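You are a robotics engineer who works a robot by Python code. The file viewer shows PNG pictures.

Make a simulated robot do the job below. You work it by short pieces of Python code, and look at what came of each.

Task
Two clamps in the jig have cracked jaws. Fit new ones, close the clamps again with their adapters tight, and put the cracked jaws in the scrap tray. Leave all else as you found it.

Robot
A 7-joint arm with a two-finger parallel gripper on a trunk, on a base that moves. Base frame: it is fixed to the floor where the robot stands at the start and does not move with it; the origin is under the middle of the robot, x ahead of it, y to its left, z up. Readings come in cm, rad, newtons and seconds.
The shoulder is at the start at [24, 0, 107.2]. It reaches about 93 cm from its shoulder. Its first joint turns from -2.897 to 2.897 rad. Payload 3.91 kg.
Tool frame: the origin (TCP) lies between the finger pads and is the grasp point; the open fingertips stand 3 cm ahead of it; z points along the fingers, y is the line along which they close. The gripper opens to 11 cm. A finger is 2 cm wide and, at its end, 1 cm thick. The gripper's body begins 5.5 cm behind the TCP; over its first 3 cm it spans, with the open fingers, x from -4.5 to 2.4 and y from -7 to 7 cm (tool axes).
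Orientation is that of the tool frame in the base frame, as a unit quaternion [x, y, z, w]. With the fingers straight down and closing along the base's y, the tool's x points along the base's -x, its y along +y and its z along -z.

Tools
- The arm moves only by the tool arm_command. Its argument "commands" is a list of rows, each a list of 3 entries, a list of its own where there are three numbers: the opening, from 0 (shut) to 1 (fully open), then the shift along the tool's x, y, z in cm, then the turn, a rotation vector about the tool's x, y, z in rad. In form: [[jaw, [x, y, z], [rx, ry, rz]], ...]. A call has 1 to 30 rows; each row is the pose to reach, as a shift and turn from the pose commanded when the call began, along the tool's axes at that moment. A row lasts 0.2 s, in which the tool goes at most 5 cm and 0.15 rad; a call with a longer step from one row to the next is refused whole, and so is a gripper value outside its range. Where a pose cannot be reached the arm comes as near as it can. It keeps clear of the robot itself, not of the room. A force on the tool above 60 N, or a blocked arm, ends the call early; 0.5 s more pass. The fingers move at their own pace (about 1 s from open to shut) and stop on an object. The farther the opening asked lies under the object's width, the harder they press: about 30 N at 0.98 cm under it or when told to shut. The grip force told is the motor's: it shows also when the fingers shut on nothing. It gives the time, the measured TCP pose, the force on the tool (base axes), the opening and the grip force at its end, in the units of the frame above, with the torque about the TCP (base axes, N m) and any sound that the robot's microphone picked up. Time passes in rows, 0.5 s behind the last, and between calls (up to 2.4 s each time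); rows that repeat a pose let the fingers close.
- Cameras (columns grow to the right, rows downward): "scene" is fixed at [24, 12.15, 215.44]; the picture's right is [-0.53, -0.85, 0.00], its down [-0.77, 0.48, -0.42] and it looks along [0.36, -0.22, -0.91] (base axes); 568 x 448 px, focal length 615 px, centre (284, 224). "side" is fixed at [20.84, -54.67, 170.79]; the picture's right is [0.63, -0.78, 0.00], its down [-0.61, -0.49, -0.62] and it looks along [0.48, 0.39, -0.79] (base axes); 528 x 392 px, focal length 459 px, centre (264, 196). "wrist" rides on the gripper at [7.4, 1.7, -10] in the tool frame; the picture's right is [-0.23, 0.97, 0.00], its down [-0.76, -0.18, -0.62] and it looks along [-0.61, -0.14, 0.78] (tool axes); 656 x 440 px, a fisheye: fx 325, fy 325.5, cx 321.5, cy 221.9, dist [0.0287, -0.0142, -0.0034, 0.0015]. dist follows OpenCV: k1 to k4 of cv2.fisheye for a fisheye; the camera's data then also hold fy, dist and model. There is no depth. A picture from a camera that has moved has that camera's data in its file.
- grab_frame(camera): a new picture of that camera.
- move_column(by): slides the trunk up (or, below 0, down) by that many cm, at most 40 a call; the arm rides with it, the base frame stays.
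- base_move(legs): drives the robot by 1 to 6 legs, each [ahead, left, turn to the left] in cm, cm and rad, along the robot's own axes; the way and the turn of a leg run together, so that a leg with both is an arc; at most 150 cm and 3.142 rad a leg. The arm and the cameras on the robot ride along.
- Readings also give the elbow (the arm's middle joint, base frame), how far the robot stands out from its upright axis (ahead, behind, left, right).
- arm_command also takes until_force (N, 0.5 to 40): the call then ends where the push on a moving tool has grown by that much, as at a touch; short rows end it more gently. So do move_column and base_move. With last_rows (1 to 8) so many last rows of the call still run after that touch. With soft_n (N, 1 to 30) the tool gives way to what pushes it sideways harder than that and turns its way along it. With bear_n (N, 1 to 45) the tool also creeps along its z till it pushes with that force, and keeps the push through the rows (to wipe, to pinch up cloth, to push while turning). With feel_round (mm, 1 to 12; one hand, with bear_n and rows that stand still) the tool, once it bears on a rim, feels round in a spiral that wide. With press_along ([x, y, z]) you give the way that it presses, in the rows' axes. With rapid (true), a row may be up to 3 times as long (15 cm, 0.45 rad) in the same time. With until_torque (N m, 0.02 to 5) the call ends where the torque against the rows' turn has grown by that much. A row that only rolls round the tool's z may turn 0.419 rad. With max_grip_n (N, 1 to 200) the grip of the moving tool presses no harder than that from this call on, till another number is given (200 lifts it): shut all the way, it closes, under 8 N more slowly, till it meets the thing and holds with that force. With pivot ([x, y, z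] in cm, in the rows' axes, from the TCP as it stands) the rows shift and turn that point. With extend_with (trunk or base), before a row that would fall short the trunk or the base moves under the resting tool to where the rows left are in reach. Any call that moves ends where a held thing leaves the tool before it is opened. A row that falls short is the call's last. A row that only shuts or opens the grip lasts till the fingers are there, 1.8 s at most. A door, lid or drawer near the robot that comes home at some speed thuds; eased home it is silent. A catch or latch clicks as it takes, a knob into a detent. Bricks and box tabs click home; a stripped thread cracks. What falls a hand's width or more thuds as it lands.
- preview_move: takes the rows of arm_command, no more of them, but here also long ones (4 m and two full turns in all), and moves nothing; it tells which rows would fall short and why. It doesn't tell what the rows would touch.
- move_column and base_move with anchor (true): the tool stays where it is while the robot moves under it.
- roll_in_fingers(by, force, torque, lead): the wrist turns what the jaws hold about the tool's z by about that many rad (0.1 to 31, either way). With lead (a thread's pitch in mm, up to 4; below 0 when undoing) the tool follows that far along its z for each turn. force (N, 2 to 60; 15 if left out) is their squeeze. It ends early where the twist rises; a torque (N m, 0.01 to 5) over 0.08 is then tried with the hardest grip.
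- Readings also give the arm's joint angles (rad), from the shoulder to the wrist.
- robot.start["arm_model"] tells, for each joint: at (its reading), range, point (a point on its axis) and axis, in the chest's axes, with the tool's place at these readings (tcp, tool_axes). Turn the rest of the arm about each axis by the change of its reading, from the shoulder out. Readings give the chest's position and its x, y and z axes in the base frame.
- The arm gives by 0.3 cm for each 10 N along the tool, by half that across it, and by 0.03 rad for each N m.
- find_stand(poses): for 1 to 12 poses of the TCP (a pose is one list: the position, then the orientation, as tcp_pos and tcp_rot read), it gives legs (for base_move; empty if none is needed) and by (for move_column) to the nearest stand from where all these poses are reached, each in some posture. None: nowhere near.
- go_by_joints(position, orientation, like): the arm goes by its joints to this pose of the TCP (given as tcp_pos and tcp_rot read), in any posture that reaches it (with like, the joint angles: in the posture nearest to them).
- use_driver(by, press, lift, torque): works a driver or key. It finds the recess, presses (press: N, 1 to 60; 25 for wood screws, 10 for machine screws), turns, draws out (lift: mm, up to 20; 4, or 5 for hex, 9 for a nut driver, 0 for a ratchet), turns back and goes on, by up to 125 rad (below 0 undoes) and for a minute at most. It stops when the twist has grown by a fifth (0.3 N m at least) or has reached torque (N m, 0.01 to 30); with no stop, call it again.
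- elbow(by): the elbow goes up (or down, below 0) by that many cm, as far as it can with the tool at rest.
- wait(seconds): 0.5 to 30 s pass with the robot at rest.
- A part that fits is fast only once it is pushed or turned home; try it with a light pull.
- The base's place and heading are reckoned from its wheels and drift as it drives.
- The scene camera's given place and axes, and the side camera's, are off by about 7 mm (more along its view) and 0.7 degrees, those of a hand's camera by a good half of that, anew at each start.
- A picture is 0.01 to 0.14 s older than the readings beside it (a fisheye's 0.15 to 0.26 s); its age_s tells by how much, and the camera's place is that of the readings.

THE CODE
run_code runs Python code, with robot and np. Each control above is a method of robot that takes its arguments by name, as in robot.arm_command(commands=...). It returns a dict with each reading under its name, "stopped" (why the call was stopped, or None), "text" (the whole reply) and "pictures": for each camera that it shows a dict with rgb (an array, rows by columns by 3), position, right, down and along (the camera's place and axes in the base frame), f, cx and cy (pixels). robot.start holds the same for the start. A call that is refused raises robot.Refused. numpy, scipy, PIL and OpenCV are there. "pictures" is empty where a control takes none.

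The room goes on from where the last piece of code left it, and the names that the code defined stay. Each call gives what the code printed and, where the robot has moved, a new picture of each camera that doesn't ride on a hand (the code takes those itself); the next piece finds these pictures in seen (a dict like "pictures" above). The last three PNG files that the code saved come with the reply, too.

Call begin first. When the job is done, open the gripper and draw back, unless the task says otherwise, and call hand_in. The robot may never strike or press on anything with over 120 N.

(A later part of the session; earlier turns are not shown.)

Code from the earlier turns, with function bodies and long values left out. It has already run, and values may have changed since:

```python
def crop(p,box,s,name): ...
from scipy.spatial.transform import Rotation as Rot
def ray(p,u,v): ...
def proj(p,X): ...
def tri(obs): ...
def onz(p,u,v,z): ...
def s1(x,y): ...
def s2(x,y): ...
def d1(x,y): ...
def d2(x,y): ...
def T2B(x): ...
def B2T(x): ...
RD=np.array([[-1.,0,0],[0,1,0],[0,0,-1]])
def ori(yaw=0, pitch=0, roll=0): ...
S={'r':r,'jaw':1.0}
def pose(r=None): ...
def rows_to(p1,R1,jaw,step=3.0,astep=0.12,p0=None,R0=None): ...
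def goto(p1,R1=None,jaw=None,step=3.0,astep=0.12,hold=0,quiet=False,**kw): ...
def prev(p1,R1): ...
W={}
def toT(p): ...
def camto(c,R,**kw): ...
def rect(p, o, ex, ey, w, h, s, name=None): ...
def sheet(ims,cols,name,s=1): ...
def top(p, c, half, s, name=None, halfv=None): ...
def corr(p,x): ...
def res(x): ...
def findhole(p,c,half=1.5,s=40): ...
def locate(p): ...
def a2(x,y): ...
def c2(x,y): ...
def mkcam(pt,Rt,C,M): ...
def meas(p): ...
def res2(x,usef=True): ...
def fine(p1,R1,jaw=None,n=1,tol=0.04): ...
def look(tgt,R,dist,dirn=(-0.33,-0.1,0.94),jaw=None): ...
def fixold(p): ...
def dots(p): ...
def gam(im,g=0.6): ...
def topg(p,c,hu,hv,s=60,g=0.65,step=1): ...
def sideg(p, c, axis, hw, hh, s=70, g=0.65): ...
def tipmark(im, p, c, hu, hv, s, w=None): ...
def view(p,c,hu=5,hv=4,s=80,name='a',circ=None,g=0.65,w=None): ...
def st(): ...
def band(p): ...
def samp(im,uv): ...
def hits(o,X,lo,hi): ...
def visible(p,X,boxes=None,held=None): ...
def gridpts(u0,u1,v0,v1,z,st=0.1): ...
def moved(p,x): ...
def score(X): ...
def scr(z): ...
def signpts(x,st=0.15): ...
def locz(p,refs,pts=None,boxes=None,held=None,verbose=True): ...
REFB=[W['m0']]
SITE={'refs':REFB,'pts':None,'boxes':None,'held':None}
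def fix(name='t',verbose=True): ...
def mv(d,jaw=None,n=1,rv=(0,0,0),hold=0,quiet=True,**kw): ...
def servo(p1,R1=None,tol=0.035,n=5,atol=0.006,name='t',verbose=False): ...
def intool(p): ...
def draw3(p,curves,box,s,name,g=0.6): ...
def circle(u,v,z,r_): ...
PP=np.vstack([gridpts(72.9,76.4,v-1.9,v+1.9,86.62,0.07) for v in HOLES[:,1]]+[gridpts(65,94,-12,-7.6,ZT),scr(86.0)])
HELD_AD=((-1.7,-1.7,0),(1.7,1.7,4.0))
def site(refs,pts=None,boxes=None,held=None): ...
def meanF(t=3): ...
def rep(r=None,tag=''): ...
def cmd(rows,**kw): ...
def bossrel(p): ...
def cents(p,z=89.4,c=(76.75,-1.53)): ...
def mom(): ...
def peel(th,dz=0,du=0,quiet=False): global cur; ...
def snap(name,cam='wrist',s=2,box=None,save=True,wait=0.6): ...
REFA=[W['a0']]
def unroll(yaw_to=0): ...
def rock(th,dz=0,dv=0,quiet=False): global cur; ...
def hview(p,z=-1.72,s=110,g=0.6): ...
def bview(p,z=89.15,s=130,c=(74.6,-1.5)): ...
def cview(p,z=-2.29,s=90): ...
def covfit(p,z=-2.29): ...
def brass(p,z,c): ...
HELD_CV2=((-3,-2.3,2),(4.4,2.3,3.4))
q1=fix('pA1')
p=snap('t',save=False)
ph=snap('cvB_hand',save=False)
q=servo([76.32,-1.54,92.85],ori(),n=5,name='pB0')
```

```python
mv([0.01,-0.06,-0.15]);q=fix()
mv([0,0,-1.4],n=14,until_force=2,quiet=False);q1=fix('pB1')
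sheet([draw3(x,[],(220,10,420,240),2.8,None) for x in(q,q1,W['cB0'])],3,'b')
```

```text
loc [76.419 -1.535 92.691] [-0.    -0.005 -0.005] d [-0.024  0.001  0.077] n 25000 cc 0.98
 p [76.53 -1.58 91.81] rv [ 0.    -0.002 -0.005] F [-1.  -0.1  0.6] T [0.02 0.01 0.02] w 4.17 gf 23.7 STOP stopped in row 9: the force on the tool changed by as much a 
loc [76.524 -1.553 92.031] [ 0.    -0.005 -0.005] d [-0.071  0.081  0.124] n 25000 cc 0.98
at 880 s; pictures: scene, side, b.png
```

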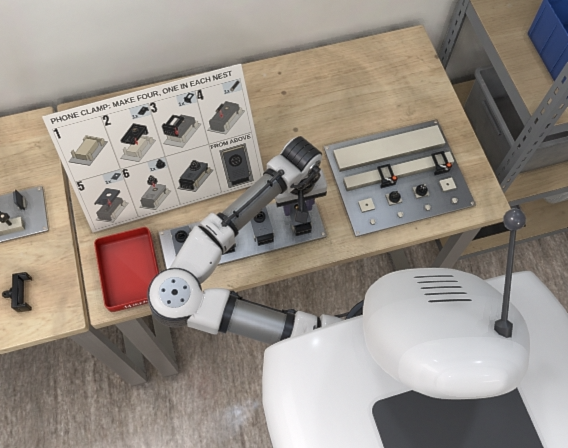

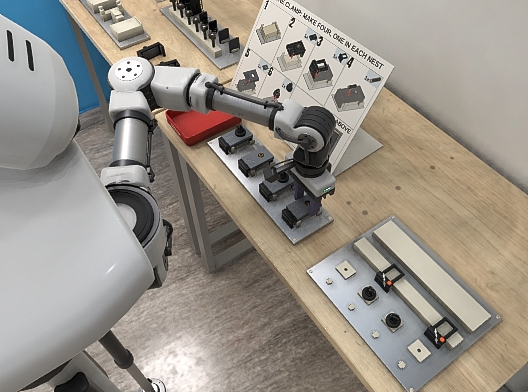

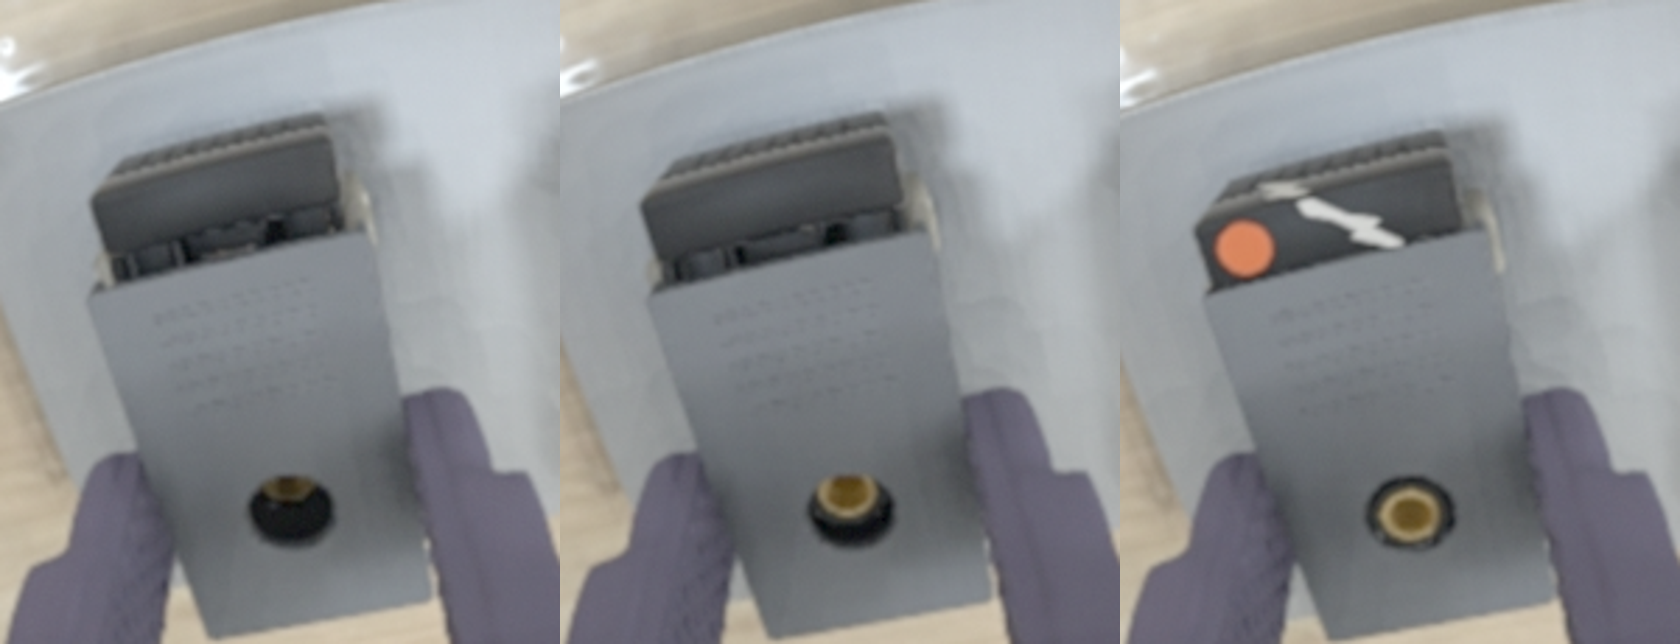

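```python
mv([0,0,0.15])
q=servo([76.33,-1.55,92.15],ori(),n=5,atol=0.008);rep()
mv([0,0,-0.9],n=9,until_force=2.5,quiet=False);q1=fix('pB1')
sheet([draw3(x,[],(220,10,420,240),2.8,None) for x in(q,q1,W['cB0'])],3,'b')
```

```text
servo 5 [76.245 -1.528 92.199] [-0.    -0.006 -0.005] cc 0.98
 p [76.36 -1.62 92.11] rv [ 0.    -0.002 -0.005] Fm [ 0.5 -0.  -0.5] T [ 0.01 -0.02  0.03] w 4.17 gf 23.7  
 p [76.47 -1.59 91.71] rv [ 0.    -0.002 -0.005] F [-0.1  0.8  0.1] T [ 0.02  0.03 -0.01] w 4.17 gf 23.4 STOP stopped in row 6: the force on the tool changed by as much a 
loc [76.323 -1.561 91.775] [-0.    -0.006 -0.005] d [-0.126  0.075  0.037] n 25000 cc 0.98
at 889 s; pictures: scene, side, b.png
```

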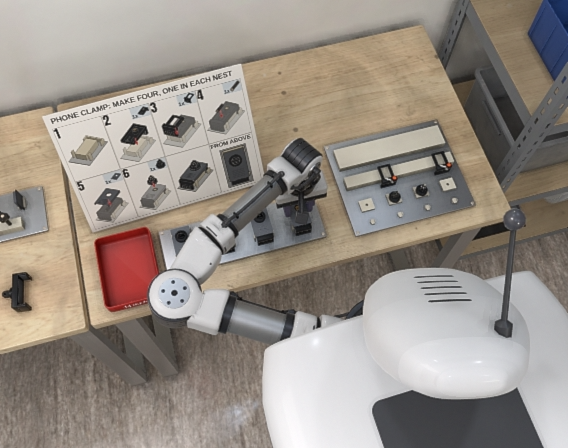

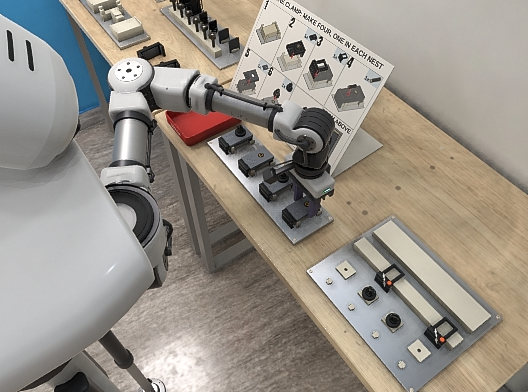

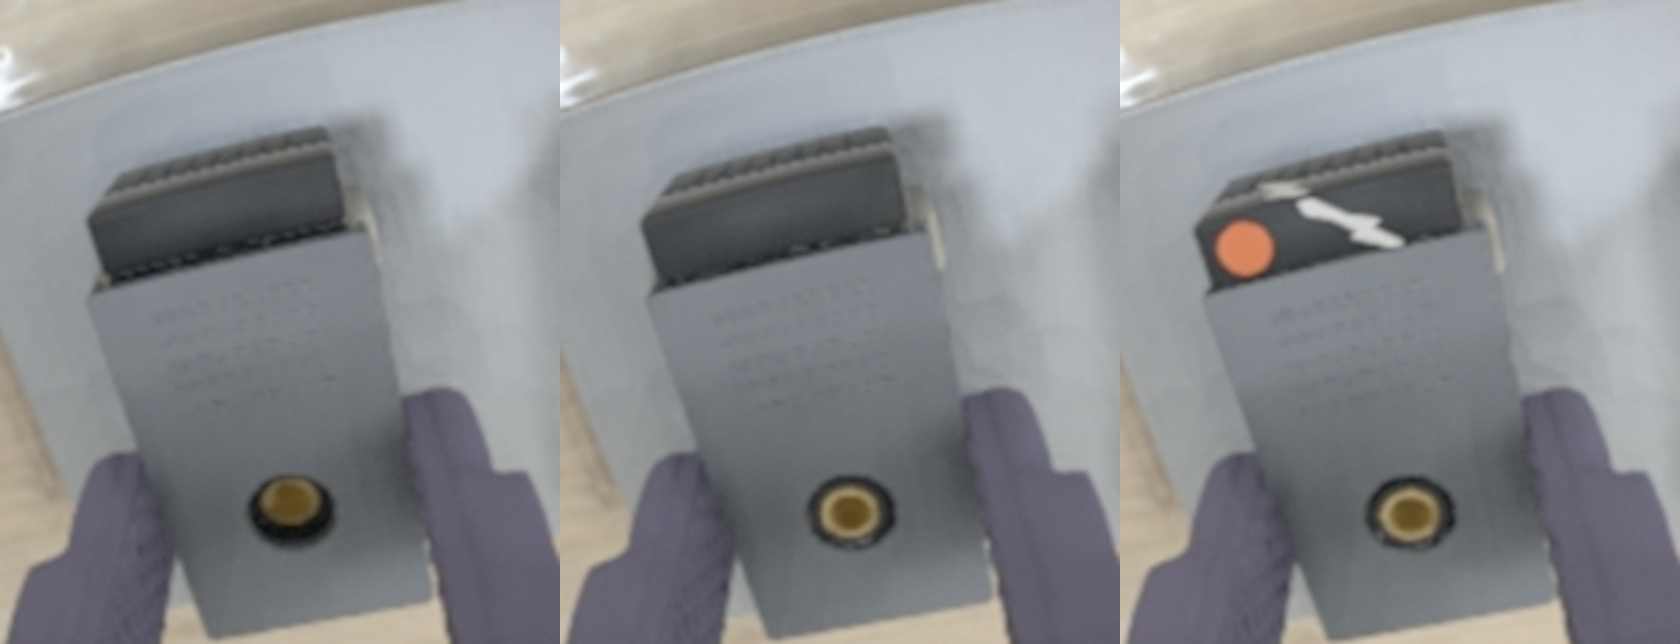

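```python
mv([0,0,-0.6],n=8,until_force=8,quiet=False);q1=fix('pB2');rep()
print(cents(q1,89.4,(76.75,-1.54)))
sheet([draw3(x,[],(220,10,420,240),2.8,None) for x in(q1,W['cB0'])],2,'b')
```

```text
>> ['heard: snap'] 890.5
 p [76.43 -1.59 91.71] rv [ 0.002 -0.002 -0.005] F [-0.1  0.3  0.7] T [0.   0.05 0.  ] w 4.17 gf 23.2 STOP stopped in row 7: the force on the tool changed by as much a ['heard: snap']
loc [76.287 -1.571 91.78 ] [ 0.    -0.006 -0.005] d [-0.122  0.066  0.044] n 25000 cc 0.98
 p [76.43 -1.59 91.71] rv [ 0.002 -0.002 -0.005] Fm [-0.4 -0.1  0.5] T [0.02 0.01 0.  ] w 4.17 gf 22.9  
(array([76.793, -1.58 ]), array([-0.008,  0.01 ]), np.float64(0.7331691151438459))
at 891 s; pictures: scene, side, b.png
```

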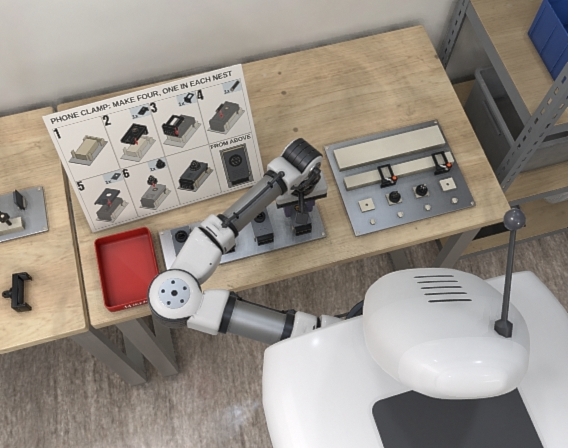

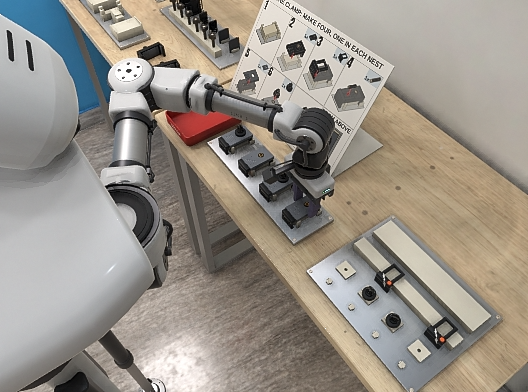

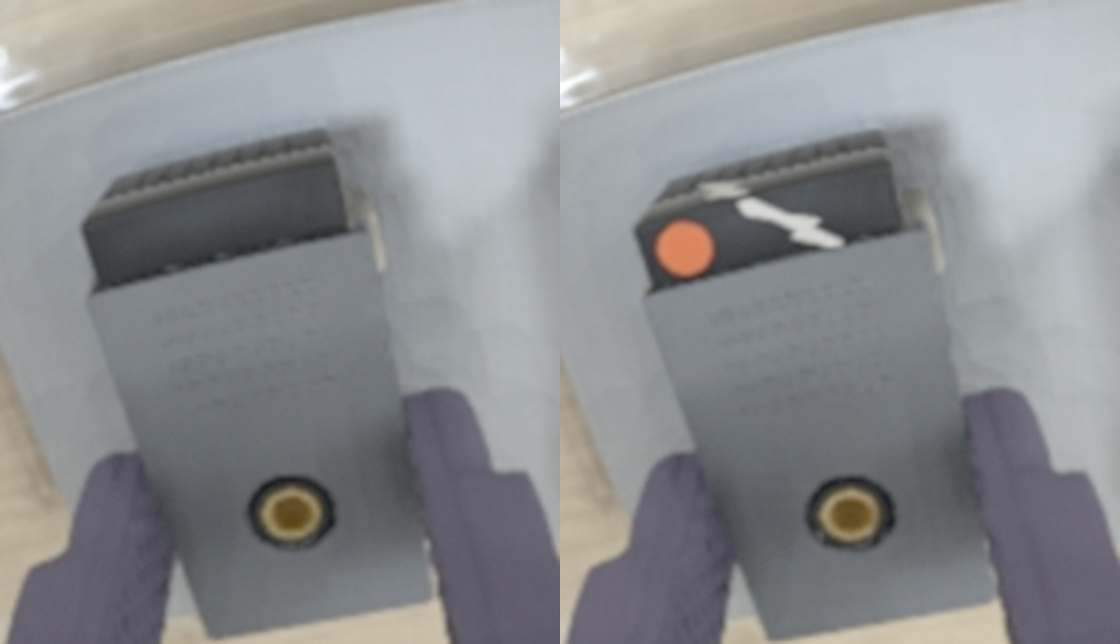

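```python
cmd([[0.48,[0,0,0],[0,0,0]]]*2);rep()
site(REFB)
mv([0.4,0,2],n=2);q=fix('B_closed');print(cents(q,89.4,(76.75,-1.55)))
mv([0,0,4],n=2)
goto([74.68,-24.74,97],ori(),jaw=0.36,quiet=True)
goto([74.68,-24.74,93.5],ori(),quiet=True,step=2)
BOXP=[((76,-27.5,86),(83,-22,89.5)),((72.9,-26.5,86.7),(76.4,-23,89.6)),((72.9,-33.3,86.7),(76.4,-29.7,89.6))]
site([W['n3'],W['n2']],PP,BOXP)
q=servo([74.68,-24.75,92.8],n=2)
mv([0,0,-2.9],n=10,until_force=2.5)
q=servo([74.67,-24.76,89.87],n=4,name='adB_pre')
view(q,[75,-24.75,86.62],hu=3,hv=3,circ=[(74.67,-24.76,1.35)],s=120,name='a')
```

```text
p [76.32 -1.61 91.58] rv [ 0.002 -0.002 -0.005] Fm [-0.1 -0.3  0.4] T [ 0.03  0.01 -0.02] w 5.27 gf 0.0  
loc [76.649 -1.599 93.674] [ 0.001 -0.004 -0.006] d [-0.056  0.093  0.112] n 25000 cc 0.97
(array([76.782, -1.559]), array([0.003, 0.004]), np.float64(0.7330543753494655))
servo 2 [ 74.616 -24.758  92.746] [-0.003  0.001  0.002] cc 0.93
servo 1 [ 74.655 -24.738  89.879] [-0.003  0.002  0.001] cc 0.94
at 904 s; pictures: scene, side, a.png
```

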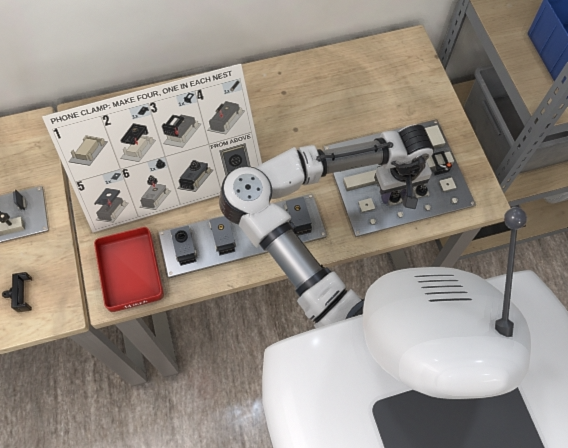

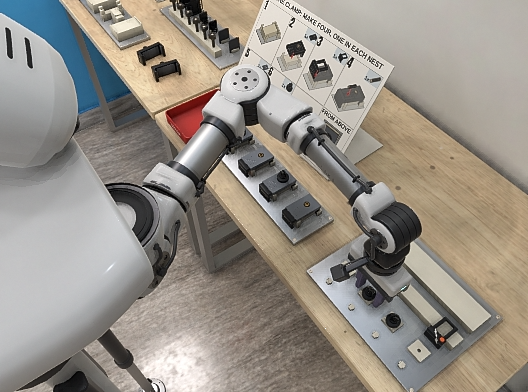

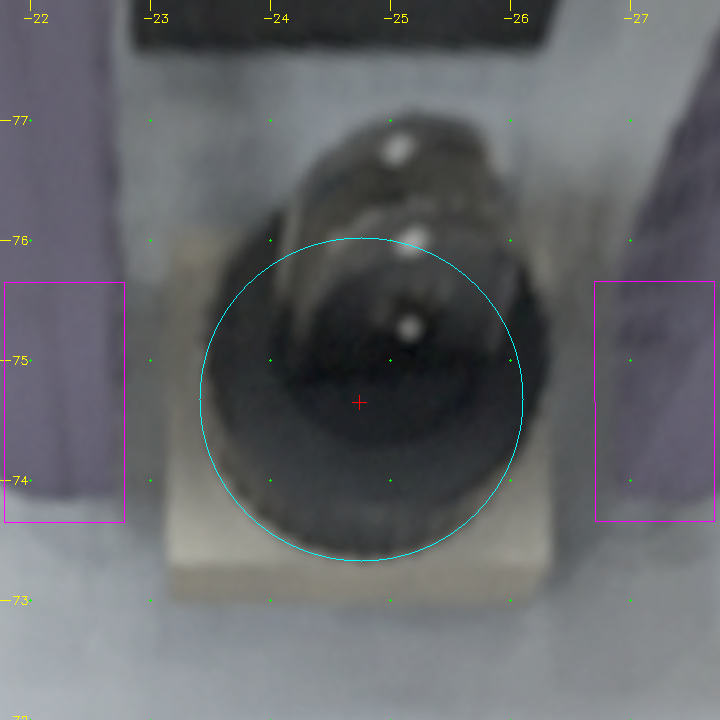

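```python
mv([0.03,-0.02,0])
cmd([[0.0,[0,0,0],[0,0,0]]]*3,max_grip_n=25);rep();SITE['held']=HELD_AD
q=fix('adB0')
mv([0,0,1.0],n=5,until_force=3,quiet=False)
mv([0,0,6],n=3);ph=snap('adB_hand',save=False)
goto([76.8,-1.56,97],ori(),quiet=True)
site(REFB+[W['B_closed']],held=HELD_AD)
goto([77.5,-1.56,94.5],ori(),quiet=True);q=fix();c=cents(q,89.4,(76.78,-1.56));print(c)
sheet([draw3(intool(ph),[circle(0,0,-3.25,1.35),circle(0,0,-2.55,1.35)],(270,130,370,230),8,None),view(q,[76.5,-1.5,89.4],hu=4,s=100,name=None)],2,'a')
```

```text
p [ 74.69 -24.77  89.89] rv [-0.004 -0.001  0.003] Fm [-0.   0.3  0.1] T [ 0.01  0.03 -0.01] w 2.67 gf 24.1  
loc [ 74.641 -24.783  89.819] [-0.001  0.002  0.002] d [-0.01  -0.004 -0.017] n 25000 cc 0.94
 p [ 74.59 -24.65  90.74] rv [-0.004 -0.001  0.003] F [ 0.8 -0.5  0.3] T [-0.03  0.02  0.  ] w 2.67 gf 23.8  
loc [77.343 -1.579 94.431] [-0.006  0.001  0.003] d [-0.038 -0.023  0.081] n 25000 cc 0.97
code46:13: RuntimeWarning: invalid value encountered in scalar divide
  g_=np.gradient(pr);g_=np.clip(g_-g_.max()*0.4,0,None);r0=(g_*rr).sum()/g_.sum();pts.append((r0*np.cos(a),r0*np.sin(a)))
Traceback (most recent call last):
  File "code100", line 9, in <module>
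    goto([77.5,-1.56,94.5],ori(),quiet=True);q=fix();c=cents(q,89.4,(76.78,-1.56));print(c)
                                                       ~~~~~^^^^^^^^^^^^^^^^^^^^^^
  File "code46", line 14, in cents
    pts=np.array(pts);A=np.c_[2*pts,np.ones(72)];s_=np.linalg.lstsq(A,(pts**2).sum(1),rcond=None)[0]
                                                    ~~~~~~~~~~~~~~~^^^^^^^^^^^^^^^^^^^^^^^^^^^^^^
numpy.linalg.LinAlgError: SVD did not converge in Linear Least Squares
at 913 s; pictures: scene, side
```

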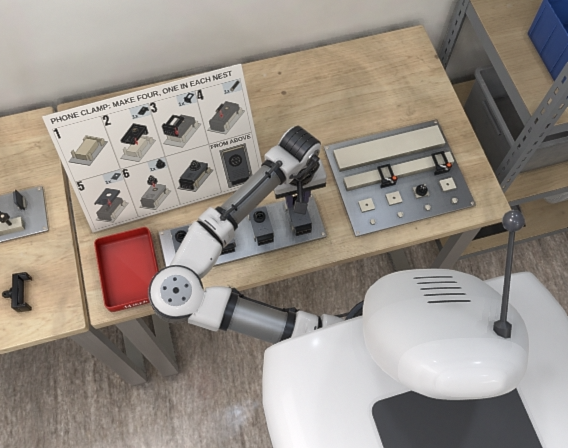

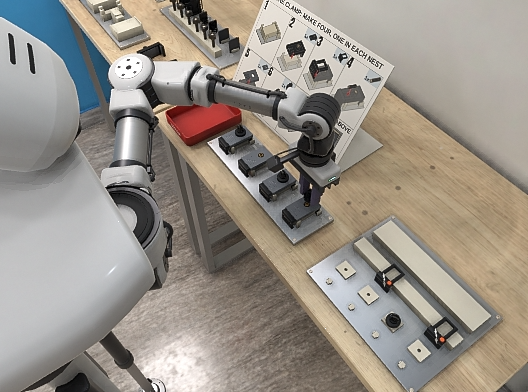

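```python
print(brass(q,89.4,(76.78,-1.56)))
sheet([draw3(intool(ph),[circle(0,0,-3.2,1.35),circle(0,0,-2.5,1.35)],(270,130,370,230),8,None),view(q,[76.5,-1.5,89.4],hu=4,s=100,name=None,circ=[(76.78,-1.56,0.73)])],2,'a')
```

```text
[76.638 -1.525]
at 913 s; pictures: a.png
```

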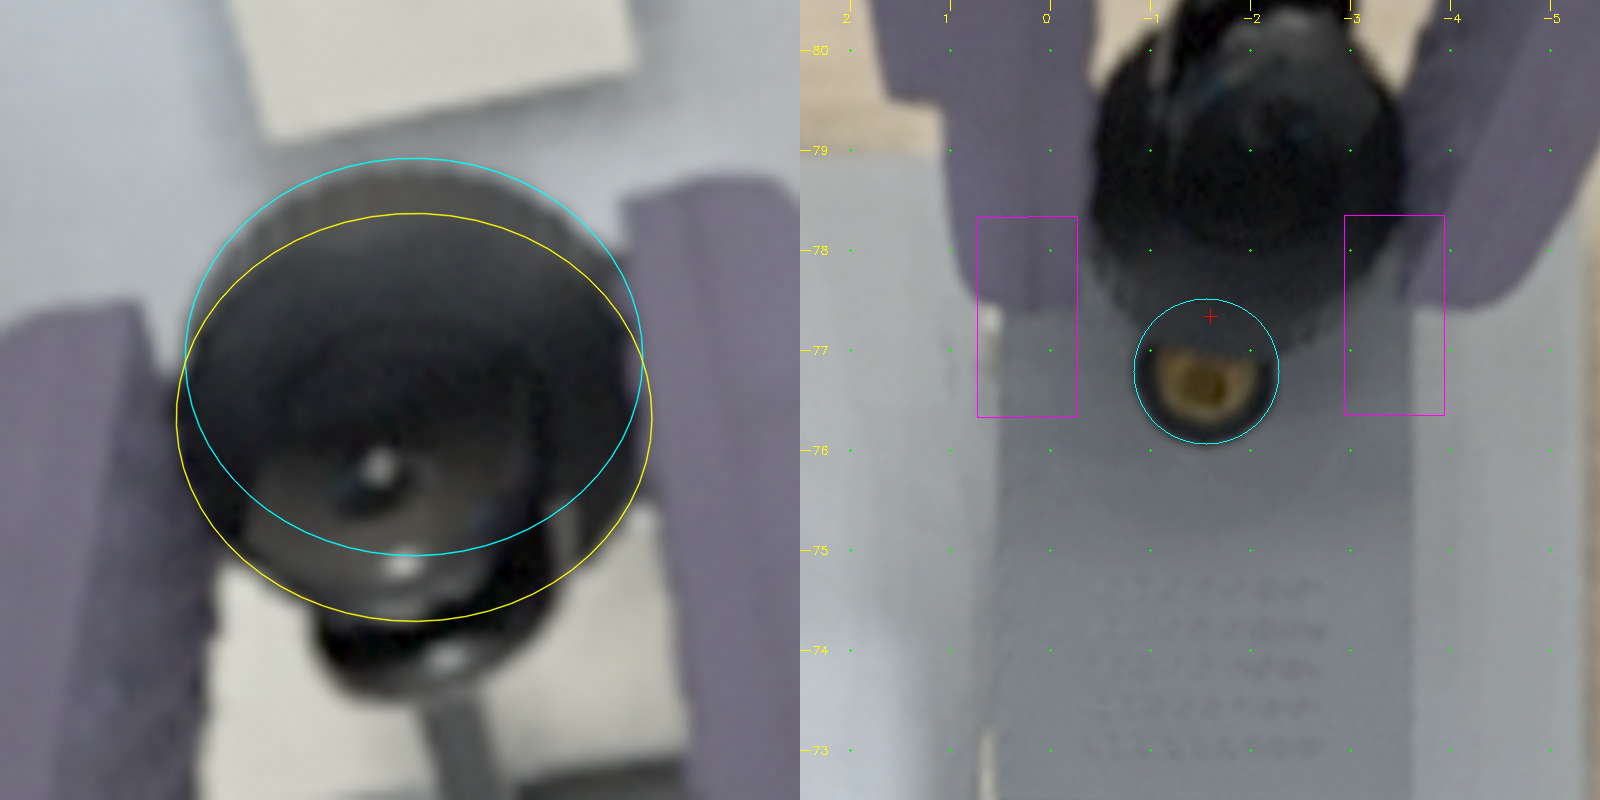

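```python
q=servo([76.70,-1.53,93.6],ori(),n=5,tol=0.03)
mv([0,0,-1.0],n=12,until_force=3,quiet=False);q=fix('sB0')
view(q,[76.5,-1.5,89.8],hu=3.5,hv=3.5,s=100,name='a',circ=[(76.77,-1.55,1.35)],g=0.5)
```

```text
servo 3 [76.689 -1.532 93.585] [ 0.001 -0.003  0.004] cc 0.98
 p [76.83 -1.64 92.83] rv [ 0.004 -0.001  0.003] F [ 0.  -0.1  0.7] T [-0.02  0.   -0.02] w 2.67 gf 23.7 STOP stopped in row 10: the force on the tool changed by as much  
loc [76.644 -1.53  92.966] [-0.    -0.006  0.004] d [-0.12   0.102  0.094] n 25000 cc 0.97
at 919 s; pictures: scene, side, a.png
```

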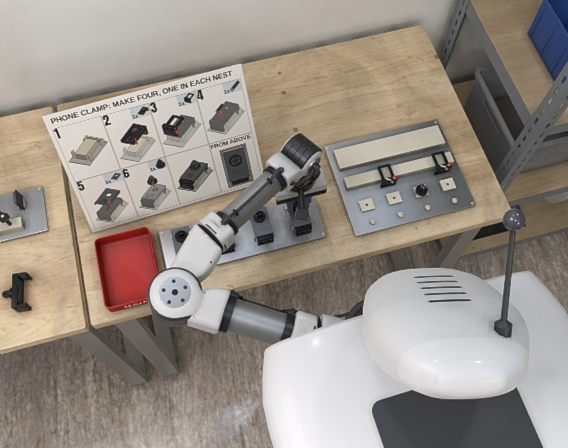

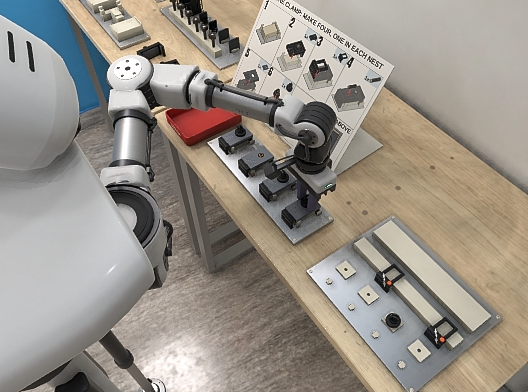

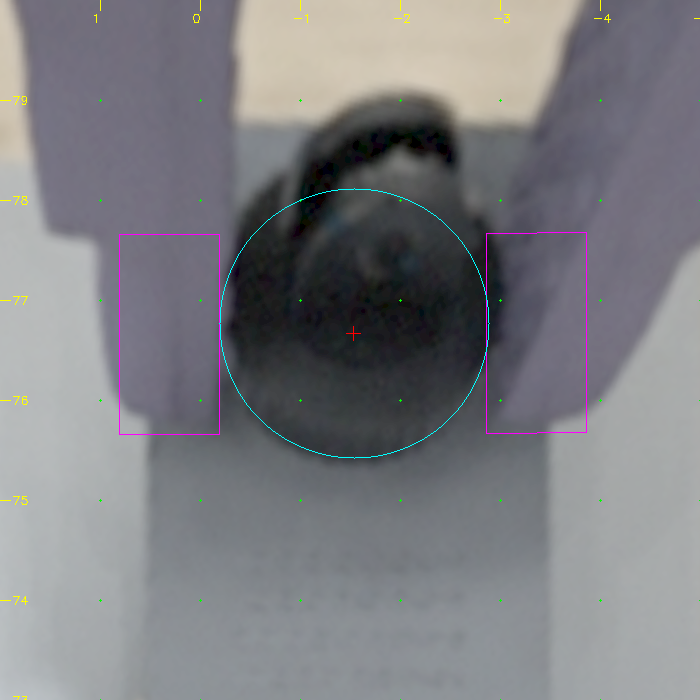

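```python
rows=[[0.0,[0,0,0],[0,0,0.14*i]] for i in range(1,22)]
r=cmd(rows,bear_n=4,until_torque=0.25,pivot=[-0.07,-0.02,0]);print(r['text']);rep()
print(meanF(1));rep()
```

```text
time: 924.0
tcp_pos: [72.91, -24.06, 92.8]
tcp_rot: [0.999, -0.046, 0.003, -0.001]
contact_force: [0.4, -0.6, 5.0]
torque: [-0.03, 0.0, 0.01]
grip_width: 2.67
gripper_force: 23.7
joint angles: [-1.126, 1.503, 1.37, 2.194, -1.628, -1.773, 1.888]
elbow: [61.42, 9.61, 105.7]
joints allow a turn about the tool's z of: [1.047, -4.887]
trunk travel left (down, up): [-58.9, 9.4]
robot x, y, heading: [12.16, -8.71, -0.279]
stands out: [72.9, 34.0, 38.0, 34.0]
chest position: [25.56, -12.39, 107.62]
chest axes: [[0.9613, -0.2755, 0.0002], [0.2755, 0.9613, 0.0], [-0.0002, 0.0, 1.0]]
 p [76.76 -1.55 92.8 ] rv [ 0.008  0.004 -2.935] F [ 0.6 -0.5  5. ] T [-0.03 -0.01  0.01] w 2.67 gf 23.7  
[ 1.081 -0.316  5.03 ]
 p [76.76 -1.55 92.8 ] rv [ 0.009  0.001 -2.935] Fm [ 1.1 -0.3  5. ] T [-0.   -0.03  0.05] w 2.67 gf 24.0
at 925 s; pictures: scene, side
```

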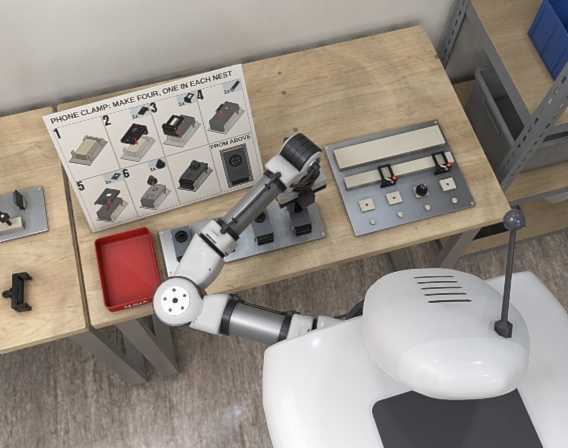

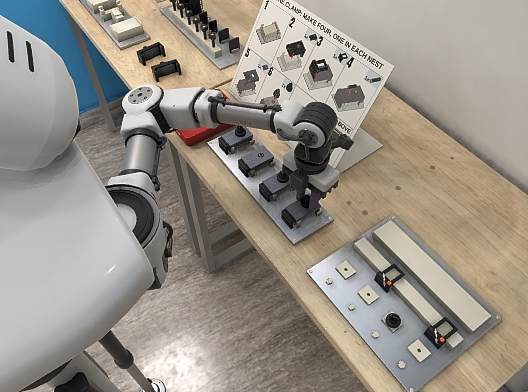

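```python
cmd([[0.34,[0,0,0],[0,0,0]]]*2);rep()
mv([0,0,0.15])
p0,R0=pose();cmd([[0.34,[0,0,0],[0,0,-2.935*i/10]] for i in range(1,11)])
q=servo([76.78,-1.55,92.92],ori(),n=4,name='sB1')
cmd([[0.0,[0,0,0],[0,0,0]]]*3,max_grip_n=25);rep();q=fix('sB2')
mv([0,0,0.3],n=3,until_force=3,quiet=False);q1=fix('sB3')
mv([0,0,-0.6],n=6,until_force=2,quiet=False)
sheet([view(x,[75.5,-1.5,89.4],hu=4.5,hv=3,s=90,name=None,g=0.5) for x in(W['sB1'],q,q1)],3,'a')
```

```text
p [76.76 -1.55 92.81] rv [ 0.002  0.003 -2.935] Fm [ 0.5  0.1 -0. ] T [-0.01  0.03 -0.02] w 3.74 gf 0.0  
servo 4 [76.826 -1.55  92.905] [0.003 0.001 0.   ] cc 0.97
 p [76.88 -1.54 92.77] rv [0.004 0.001 0.001] Fm [0.1 0.2 0.1] T [0.03 0.01 0.01] w 2.65 gf 23.0  
loc [76.828 -1.551 92.901] [0.003 0.002 0.   ] d [-0.082  0.022  0.124] n 25000 cc 0.97
 p [76.82 -1.69 93.12] rv [ 0.004 -0.001  0.001] F [ 0.7  0.2 -1.5] T [ 0.02 -0.15  0.  ] w 2.65 gf 23.9  
loc [76.78  -1.538 93.225] [ 0.003 -0.002  0.001] d [-0.059  0.095  0.051] n 25000 cc 0.97
 p [76.85 -1.58 92.9 ] rv [ 0.004  0.003 -0.001] F [ 0.7 -1.3 -0.2] T [-0.03  0.03  0.01] w 2.65 gf 23.6 STOP stopped in row 5: the force on the tool changed by as much a
at 939 s; pictures: scene, side, a.png
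```

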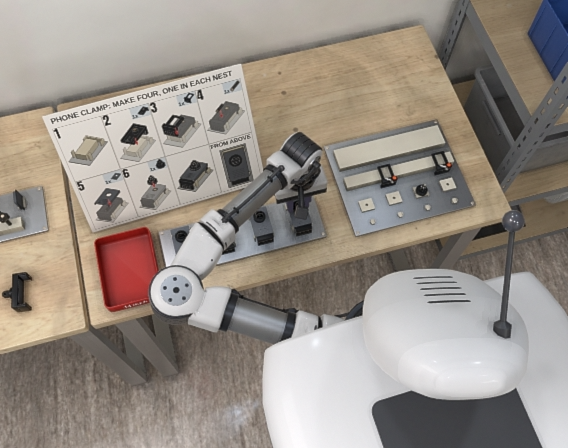

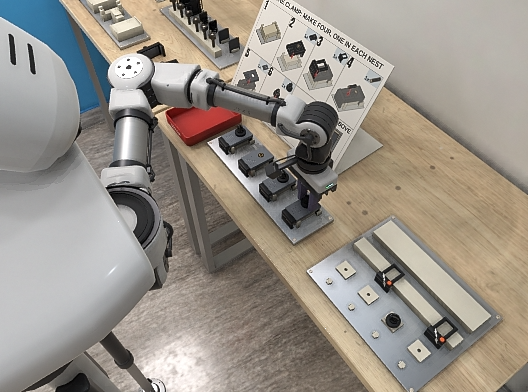

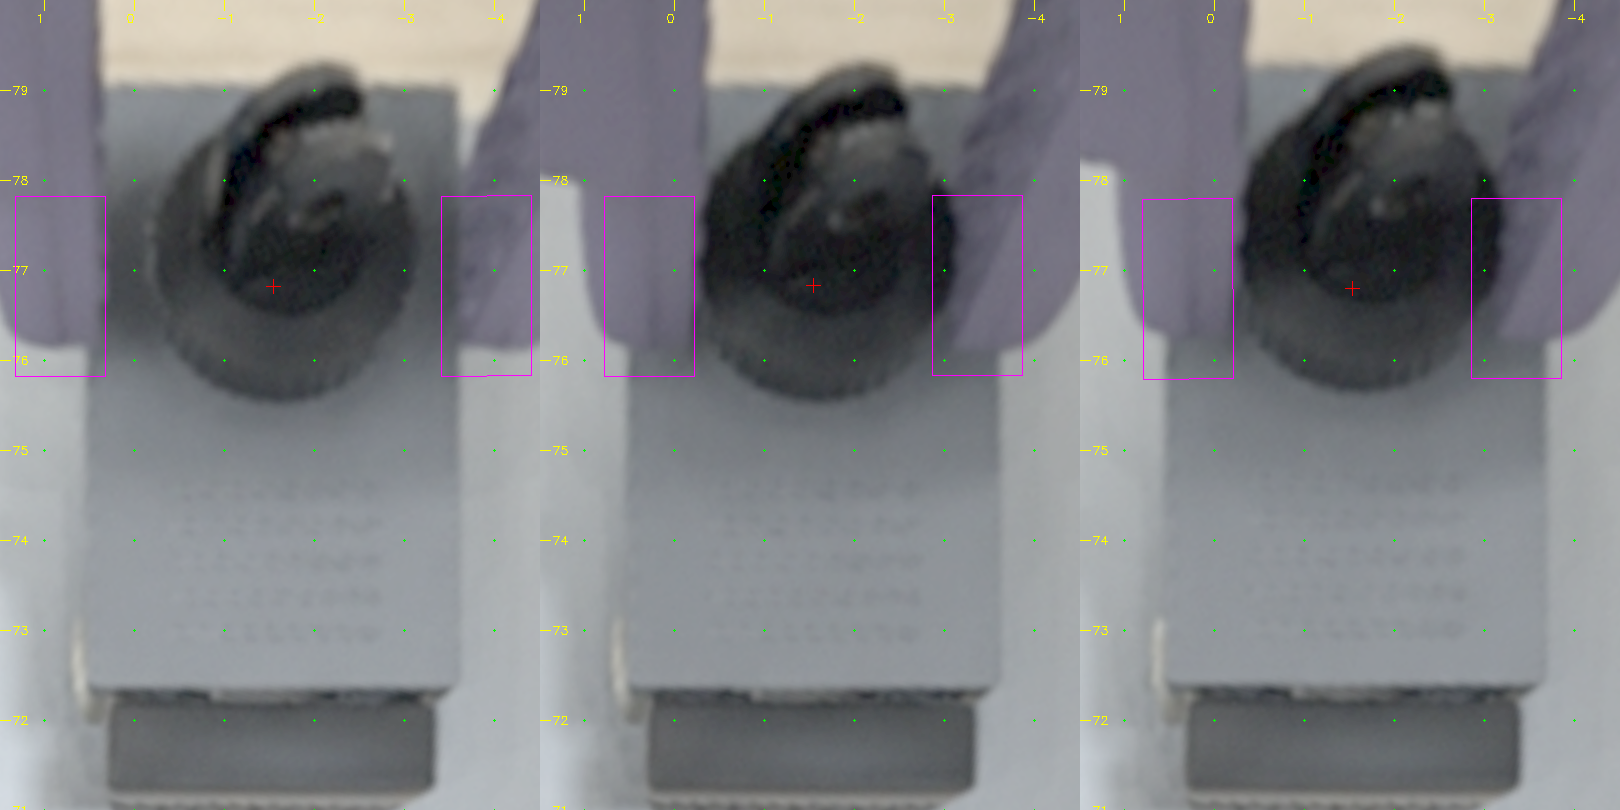

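```python
cmd([[0.34,[0,0,0],[0,0,0]]]*2)
q=servo([76.78,-1.55,92.95],ori(),n=3)
r=robot.roll_in_fingers(by=13,force=15,lead=1.27);S['r']=r;S['jaw']=r['grip_width']/11;print(r['text']);rep()
```

```text
servo 3 [76.741 -1.597 92.964] [0.003 0.001 0.001] cc 0.97
time: 983.2
tcp_pos: [72.84, -24.13, 92.68]
tcp_rot: [0.933, -0.36, 0.0, -0.005]
contact_force: [0.2, -0.3, -0.4]
mean force: [0.16, -0.03, -0.07]
torque: [0.01, 0.0, 0.01]
grip_width: 4.19
gripper_force: 0.0
joint angles: [-1.056, 1.276, 1.232, 2.192, -1.508, -2.018, 2.529]
elbow: [62.39, 6.69, 98.07]
trunk travel left (down, up): [-58.8, 9.4]
robot x, y, heading: [12.16, -8.71, -0.279]
stands out: [71.1, 34.0, 36.3, 34.0]
chest position: [25.58, -12.49, 107.32]
chest axes: [[0.9613, -0.2755, 0.0], [0.2755, 0.9613, 0.0], [0.0, 0.0, 1.0]]
fingers rolled: 13.003
strokes: 5
 p [76.72 -1.64 92.68] rv [ 0.002 -0.014  2.704] Fm [ 0.2  0.  -0.1] T [0.01 0.   0.01] w 4.19 gf 0.0  ['fingers rolled: 13.003', 'strokes: 5']
at 983 s; pictures: scene, side
```

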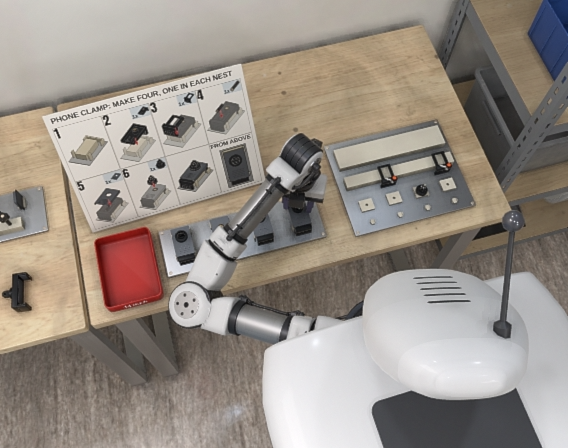

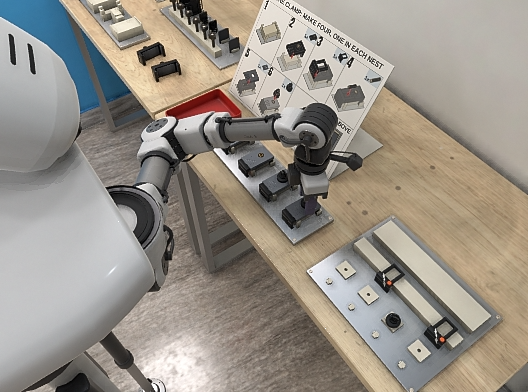

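```python
mv([0,0,0.3])
cmd([[0.38,[0,0,0],[0,0,-3.579*i/12]] for i in range(1,13)]);rep()
r=robot.elbow(by=10);S['r']=r;print(r['elbow'],r['joint angles'])
q=servo([76.78,-1.56,92.66],ori(),n=5,name='sB4')
view(q,[75.5,-1.5,89.4],hu=4.5,hv=3,s=100,name='a',g=0.5,circ=[(76.78,-1.56,1.35)])
```

```text
p [76.92 -1.64 93.07] rv [ 0.01  -0.     0.007] F [ 0.3 -0.3 -0.4] T [ 0.02 -0.03 -0.02] w 4.19 gf 0.1  
[61.31, 9.91, 109.54] [-1.136, 1.503, 1.477, 2.204, -1.566, -1.696, -1.047]
servo 5 [76.837 -1.554 92.653] [0.003 0.    0.002] cc 0.97
at 993 s; pictures: scene, side, a.png
```

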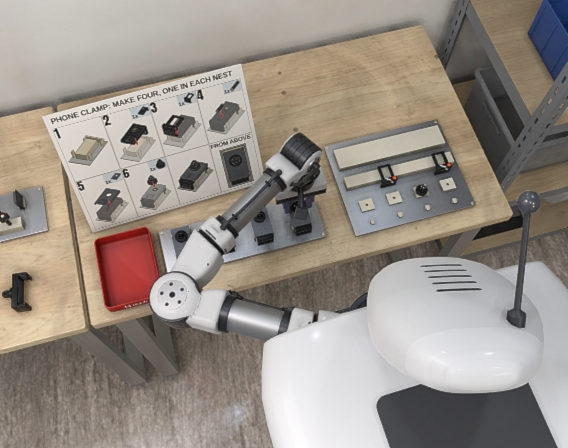

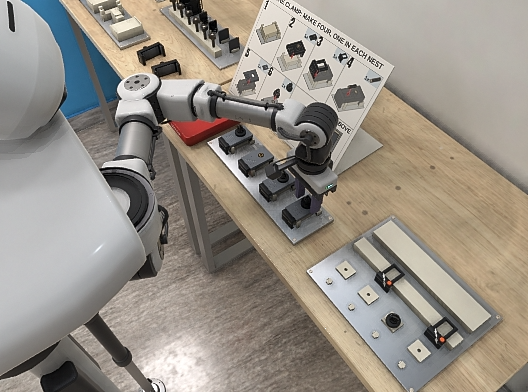

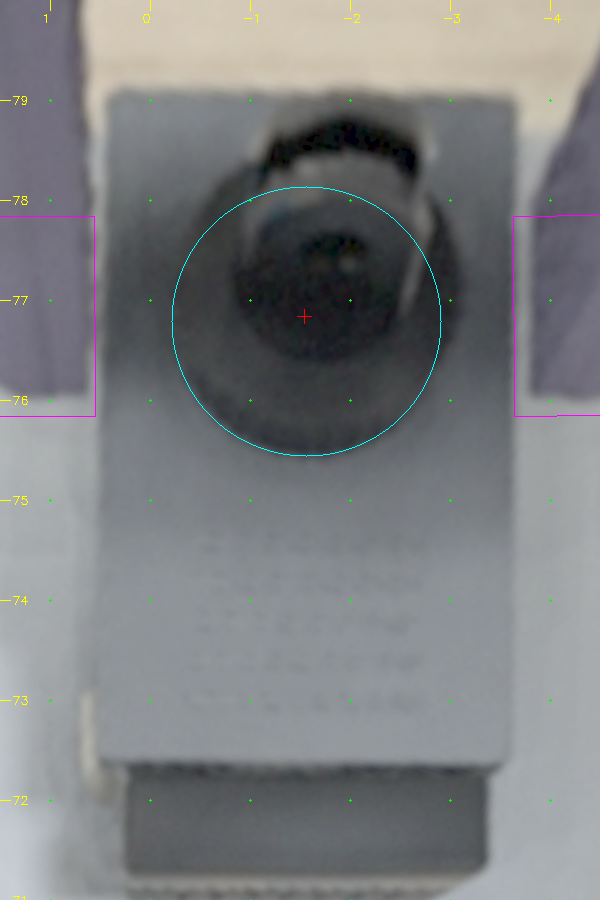

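```python
def tz(n=4):
    t=[B2T(S['r']['torque'])[2]]
    for i in range(n-1):
        S['r']=robot.wait(seconds=0.5);t.append(B2T(S['r']['torque'])[2])
        if 'heard' in S['r']['text']:print(S['r']['text'])
    return float(np.mean(t))
def twist(a,**kw):
    n=max(2,int(np.ceil(abs(a)/0.06)))
    return cmd([[0.0,[0,0,0.0202*a*i/n],[0,0,a*i/n]] for i in range(1,n+1)]+[[0.0,[0,0,0.0202*a],[0,0,a]]]*2,**kw)
mv([-0.05,-0.02,0])
cmd([[0.0,[0,0,0],[0,0,0]]]*3,max_grip_n=200);rep()
tot=0
for k in range(14):
    r=twist(0.25,until_torque=0.25);tot+=0.25;F=B2T(r.get('mean force',r['contact_force']));t=tz(3)
    print(round(tot,2),'Tz %.3f'%t,np.round(F,1),r['stopped'])
    if t>0.1 or r['stopped']:break
rep()
```

```text
p [76.8  -1.51 92.55] rv [ 0.003 -0.004  0.001] Fm [ 0.2  0.2 -0.1] T [ 0.02  0.01 -0.03] w 2.63 gf 29.9  
0.25 Tz 0.003 [ 0.   0.6 -0.2] None
0.5 Tz 0.000 [0.7 0.1 0.3] None
0.75 Tz 0.017 [-0.4  0.1  0.3] None
1.0 Tz 0.003 [-0.1  0.2  0.6] None
1.25 Tz 0.020 [ 0.3 -0.   0. ] None
1.5 Tz 0.020 [-0.2 -0.6 -0.1] None
1.75 Tz 0.017 [ 0.1 -0.1 -0.1] None
2.0 Tz -0.010 [-0.1 -0.3 -0.2] None
2.25 Tz 0.040 [ 0.3 -2.1  0.2] None
2.5 Tz 0.063 [ 0.8 -0.5 -0. ] None
2.75 Tz 0.073 [ 0.6 -0.   0.4] None
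3.0 Tz 0.087 [ 1.5 -1.1 -0.3] None
3.25 Tz 0.157 [-1.8 -2.   0.3] None
 p [76.73 -1.59 92.5 ] rv [-0.013  0.001  3.041] Fm [-0.5 -2.4 -0. ] T [-0.1   0.08  0.15] w 2.63 gf 29.8
at 1030 s; pictures: scene, side
```

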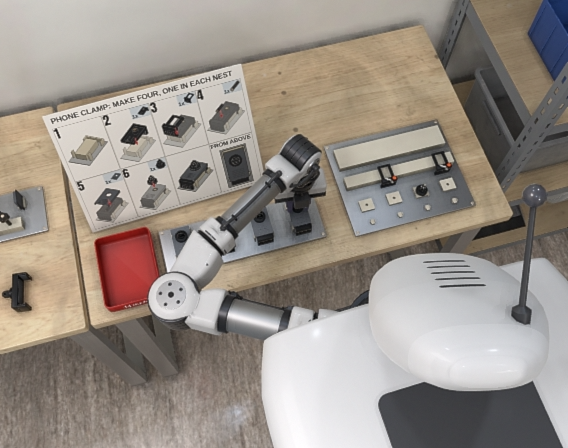

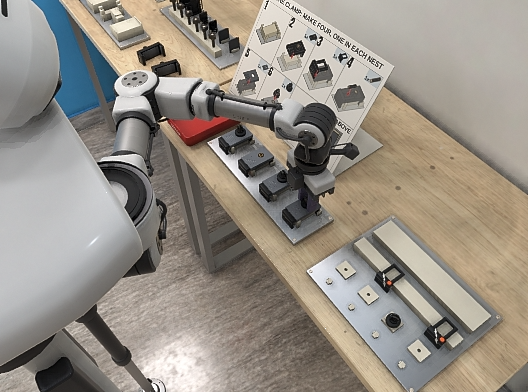

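```python
for k in range(6):
    r=twist(0.06);tot+=0.06;F=B2T(r.get('mean force',r['contact_force']));t=tz(4)
    print(round(tot,2),'Tz %.3f'%t,np.round(F,1),r['stopped'])
    if t>0.27 or 'heard' in r['text']:break
rep()
```

```text
3.31 Tz 0.135 [-1.2 -3.3 -0.3] None
3.37 Tz 0.100 [-0.7 -0.9  0.2] None
3.43 Tz 0.128 [ 1.2 -1.   0.1] None
3.49 Tz 0.103 [-0.2 -0.6 -0.1] None
3.55 Tz 0.113 [-0.2 -0.5  0.3] None
3.61 Tz 0.143 [-0.2 -0.4  0. ] None
 p [76.9  -1.67 92.55] rv [-0.003 -0.     2.678] Fm [ 0.   0.5 -0.3] T [0.01 0.01 0.05] w 2.63 gf 30.0
at 1044 s; pictures: scene, side
```

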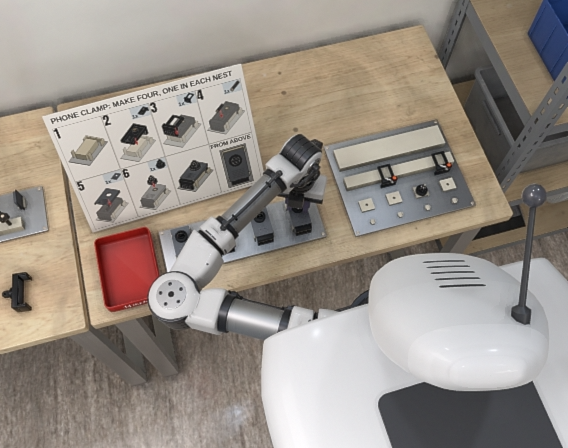

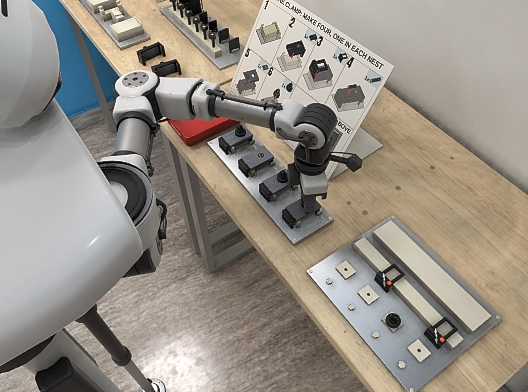

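```python
pa=snap('sB5',save=False)
cmd([[0.34,[0,0,0],[0,0,0]]]*2);rep()
mv([0,0,0.2])
cmd([[0.34,[0,0,0],[0,0,-3.605*i/12]] for i in range(1,13)])
q=servo([76.78,-1.56,92.62],ori(),n=5,name='sB6')
sheet([draw3(W['sB4'],[],(260,120,380,240),5,None,g=0.45),draw3(pa,[],(260,120,380,240),5,None,g=0.45),draw3(q,[],(260,120,380,240),5,None,g=0.45)],3,'a')
view(q,[75.5,-1.5,89.4],hu=4.5,hv=3,s=100,name='b',g=0.5,circ=[(76.78,-1.56,1.35)])
```

```text
>> ['heard: pop'] 1045.5
 p [76.9  -1.67 92.55] rv [-0.003 -0.     2.678] Fm [-0.1 -0.  -0. ] T [ 0.01 -0.02  0.02] w 3.72 gf 0.0  ['heard: pop']
servo 4 [76.774 -1.59  92.619] [-0.004 -0.001 -0.002] cc 0.97
at 1054 s; pictures: scene, side, a.png, b.png
```

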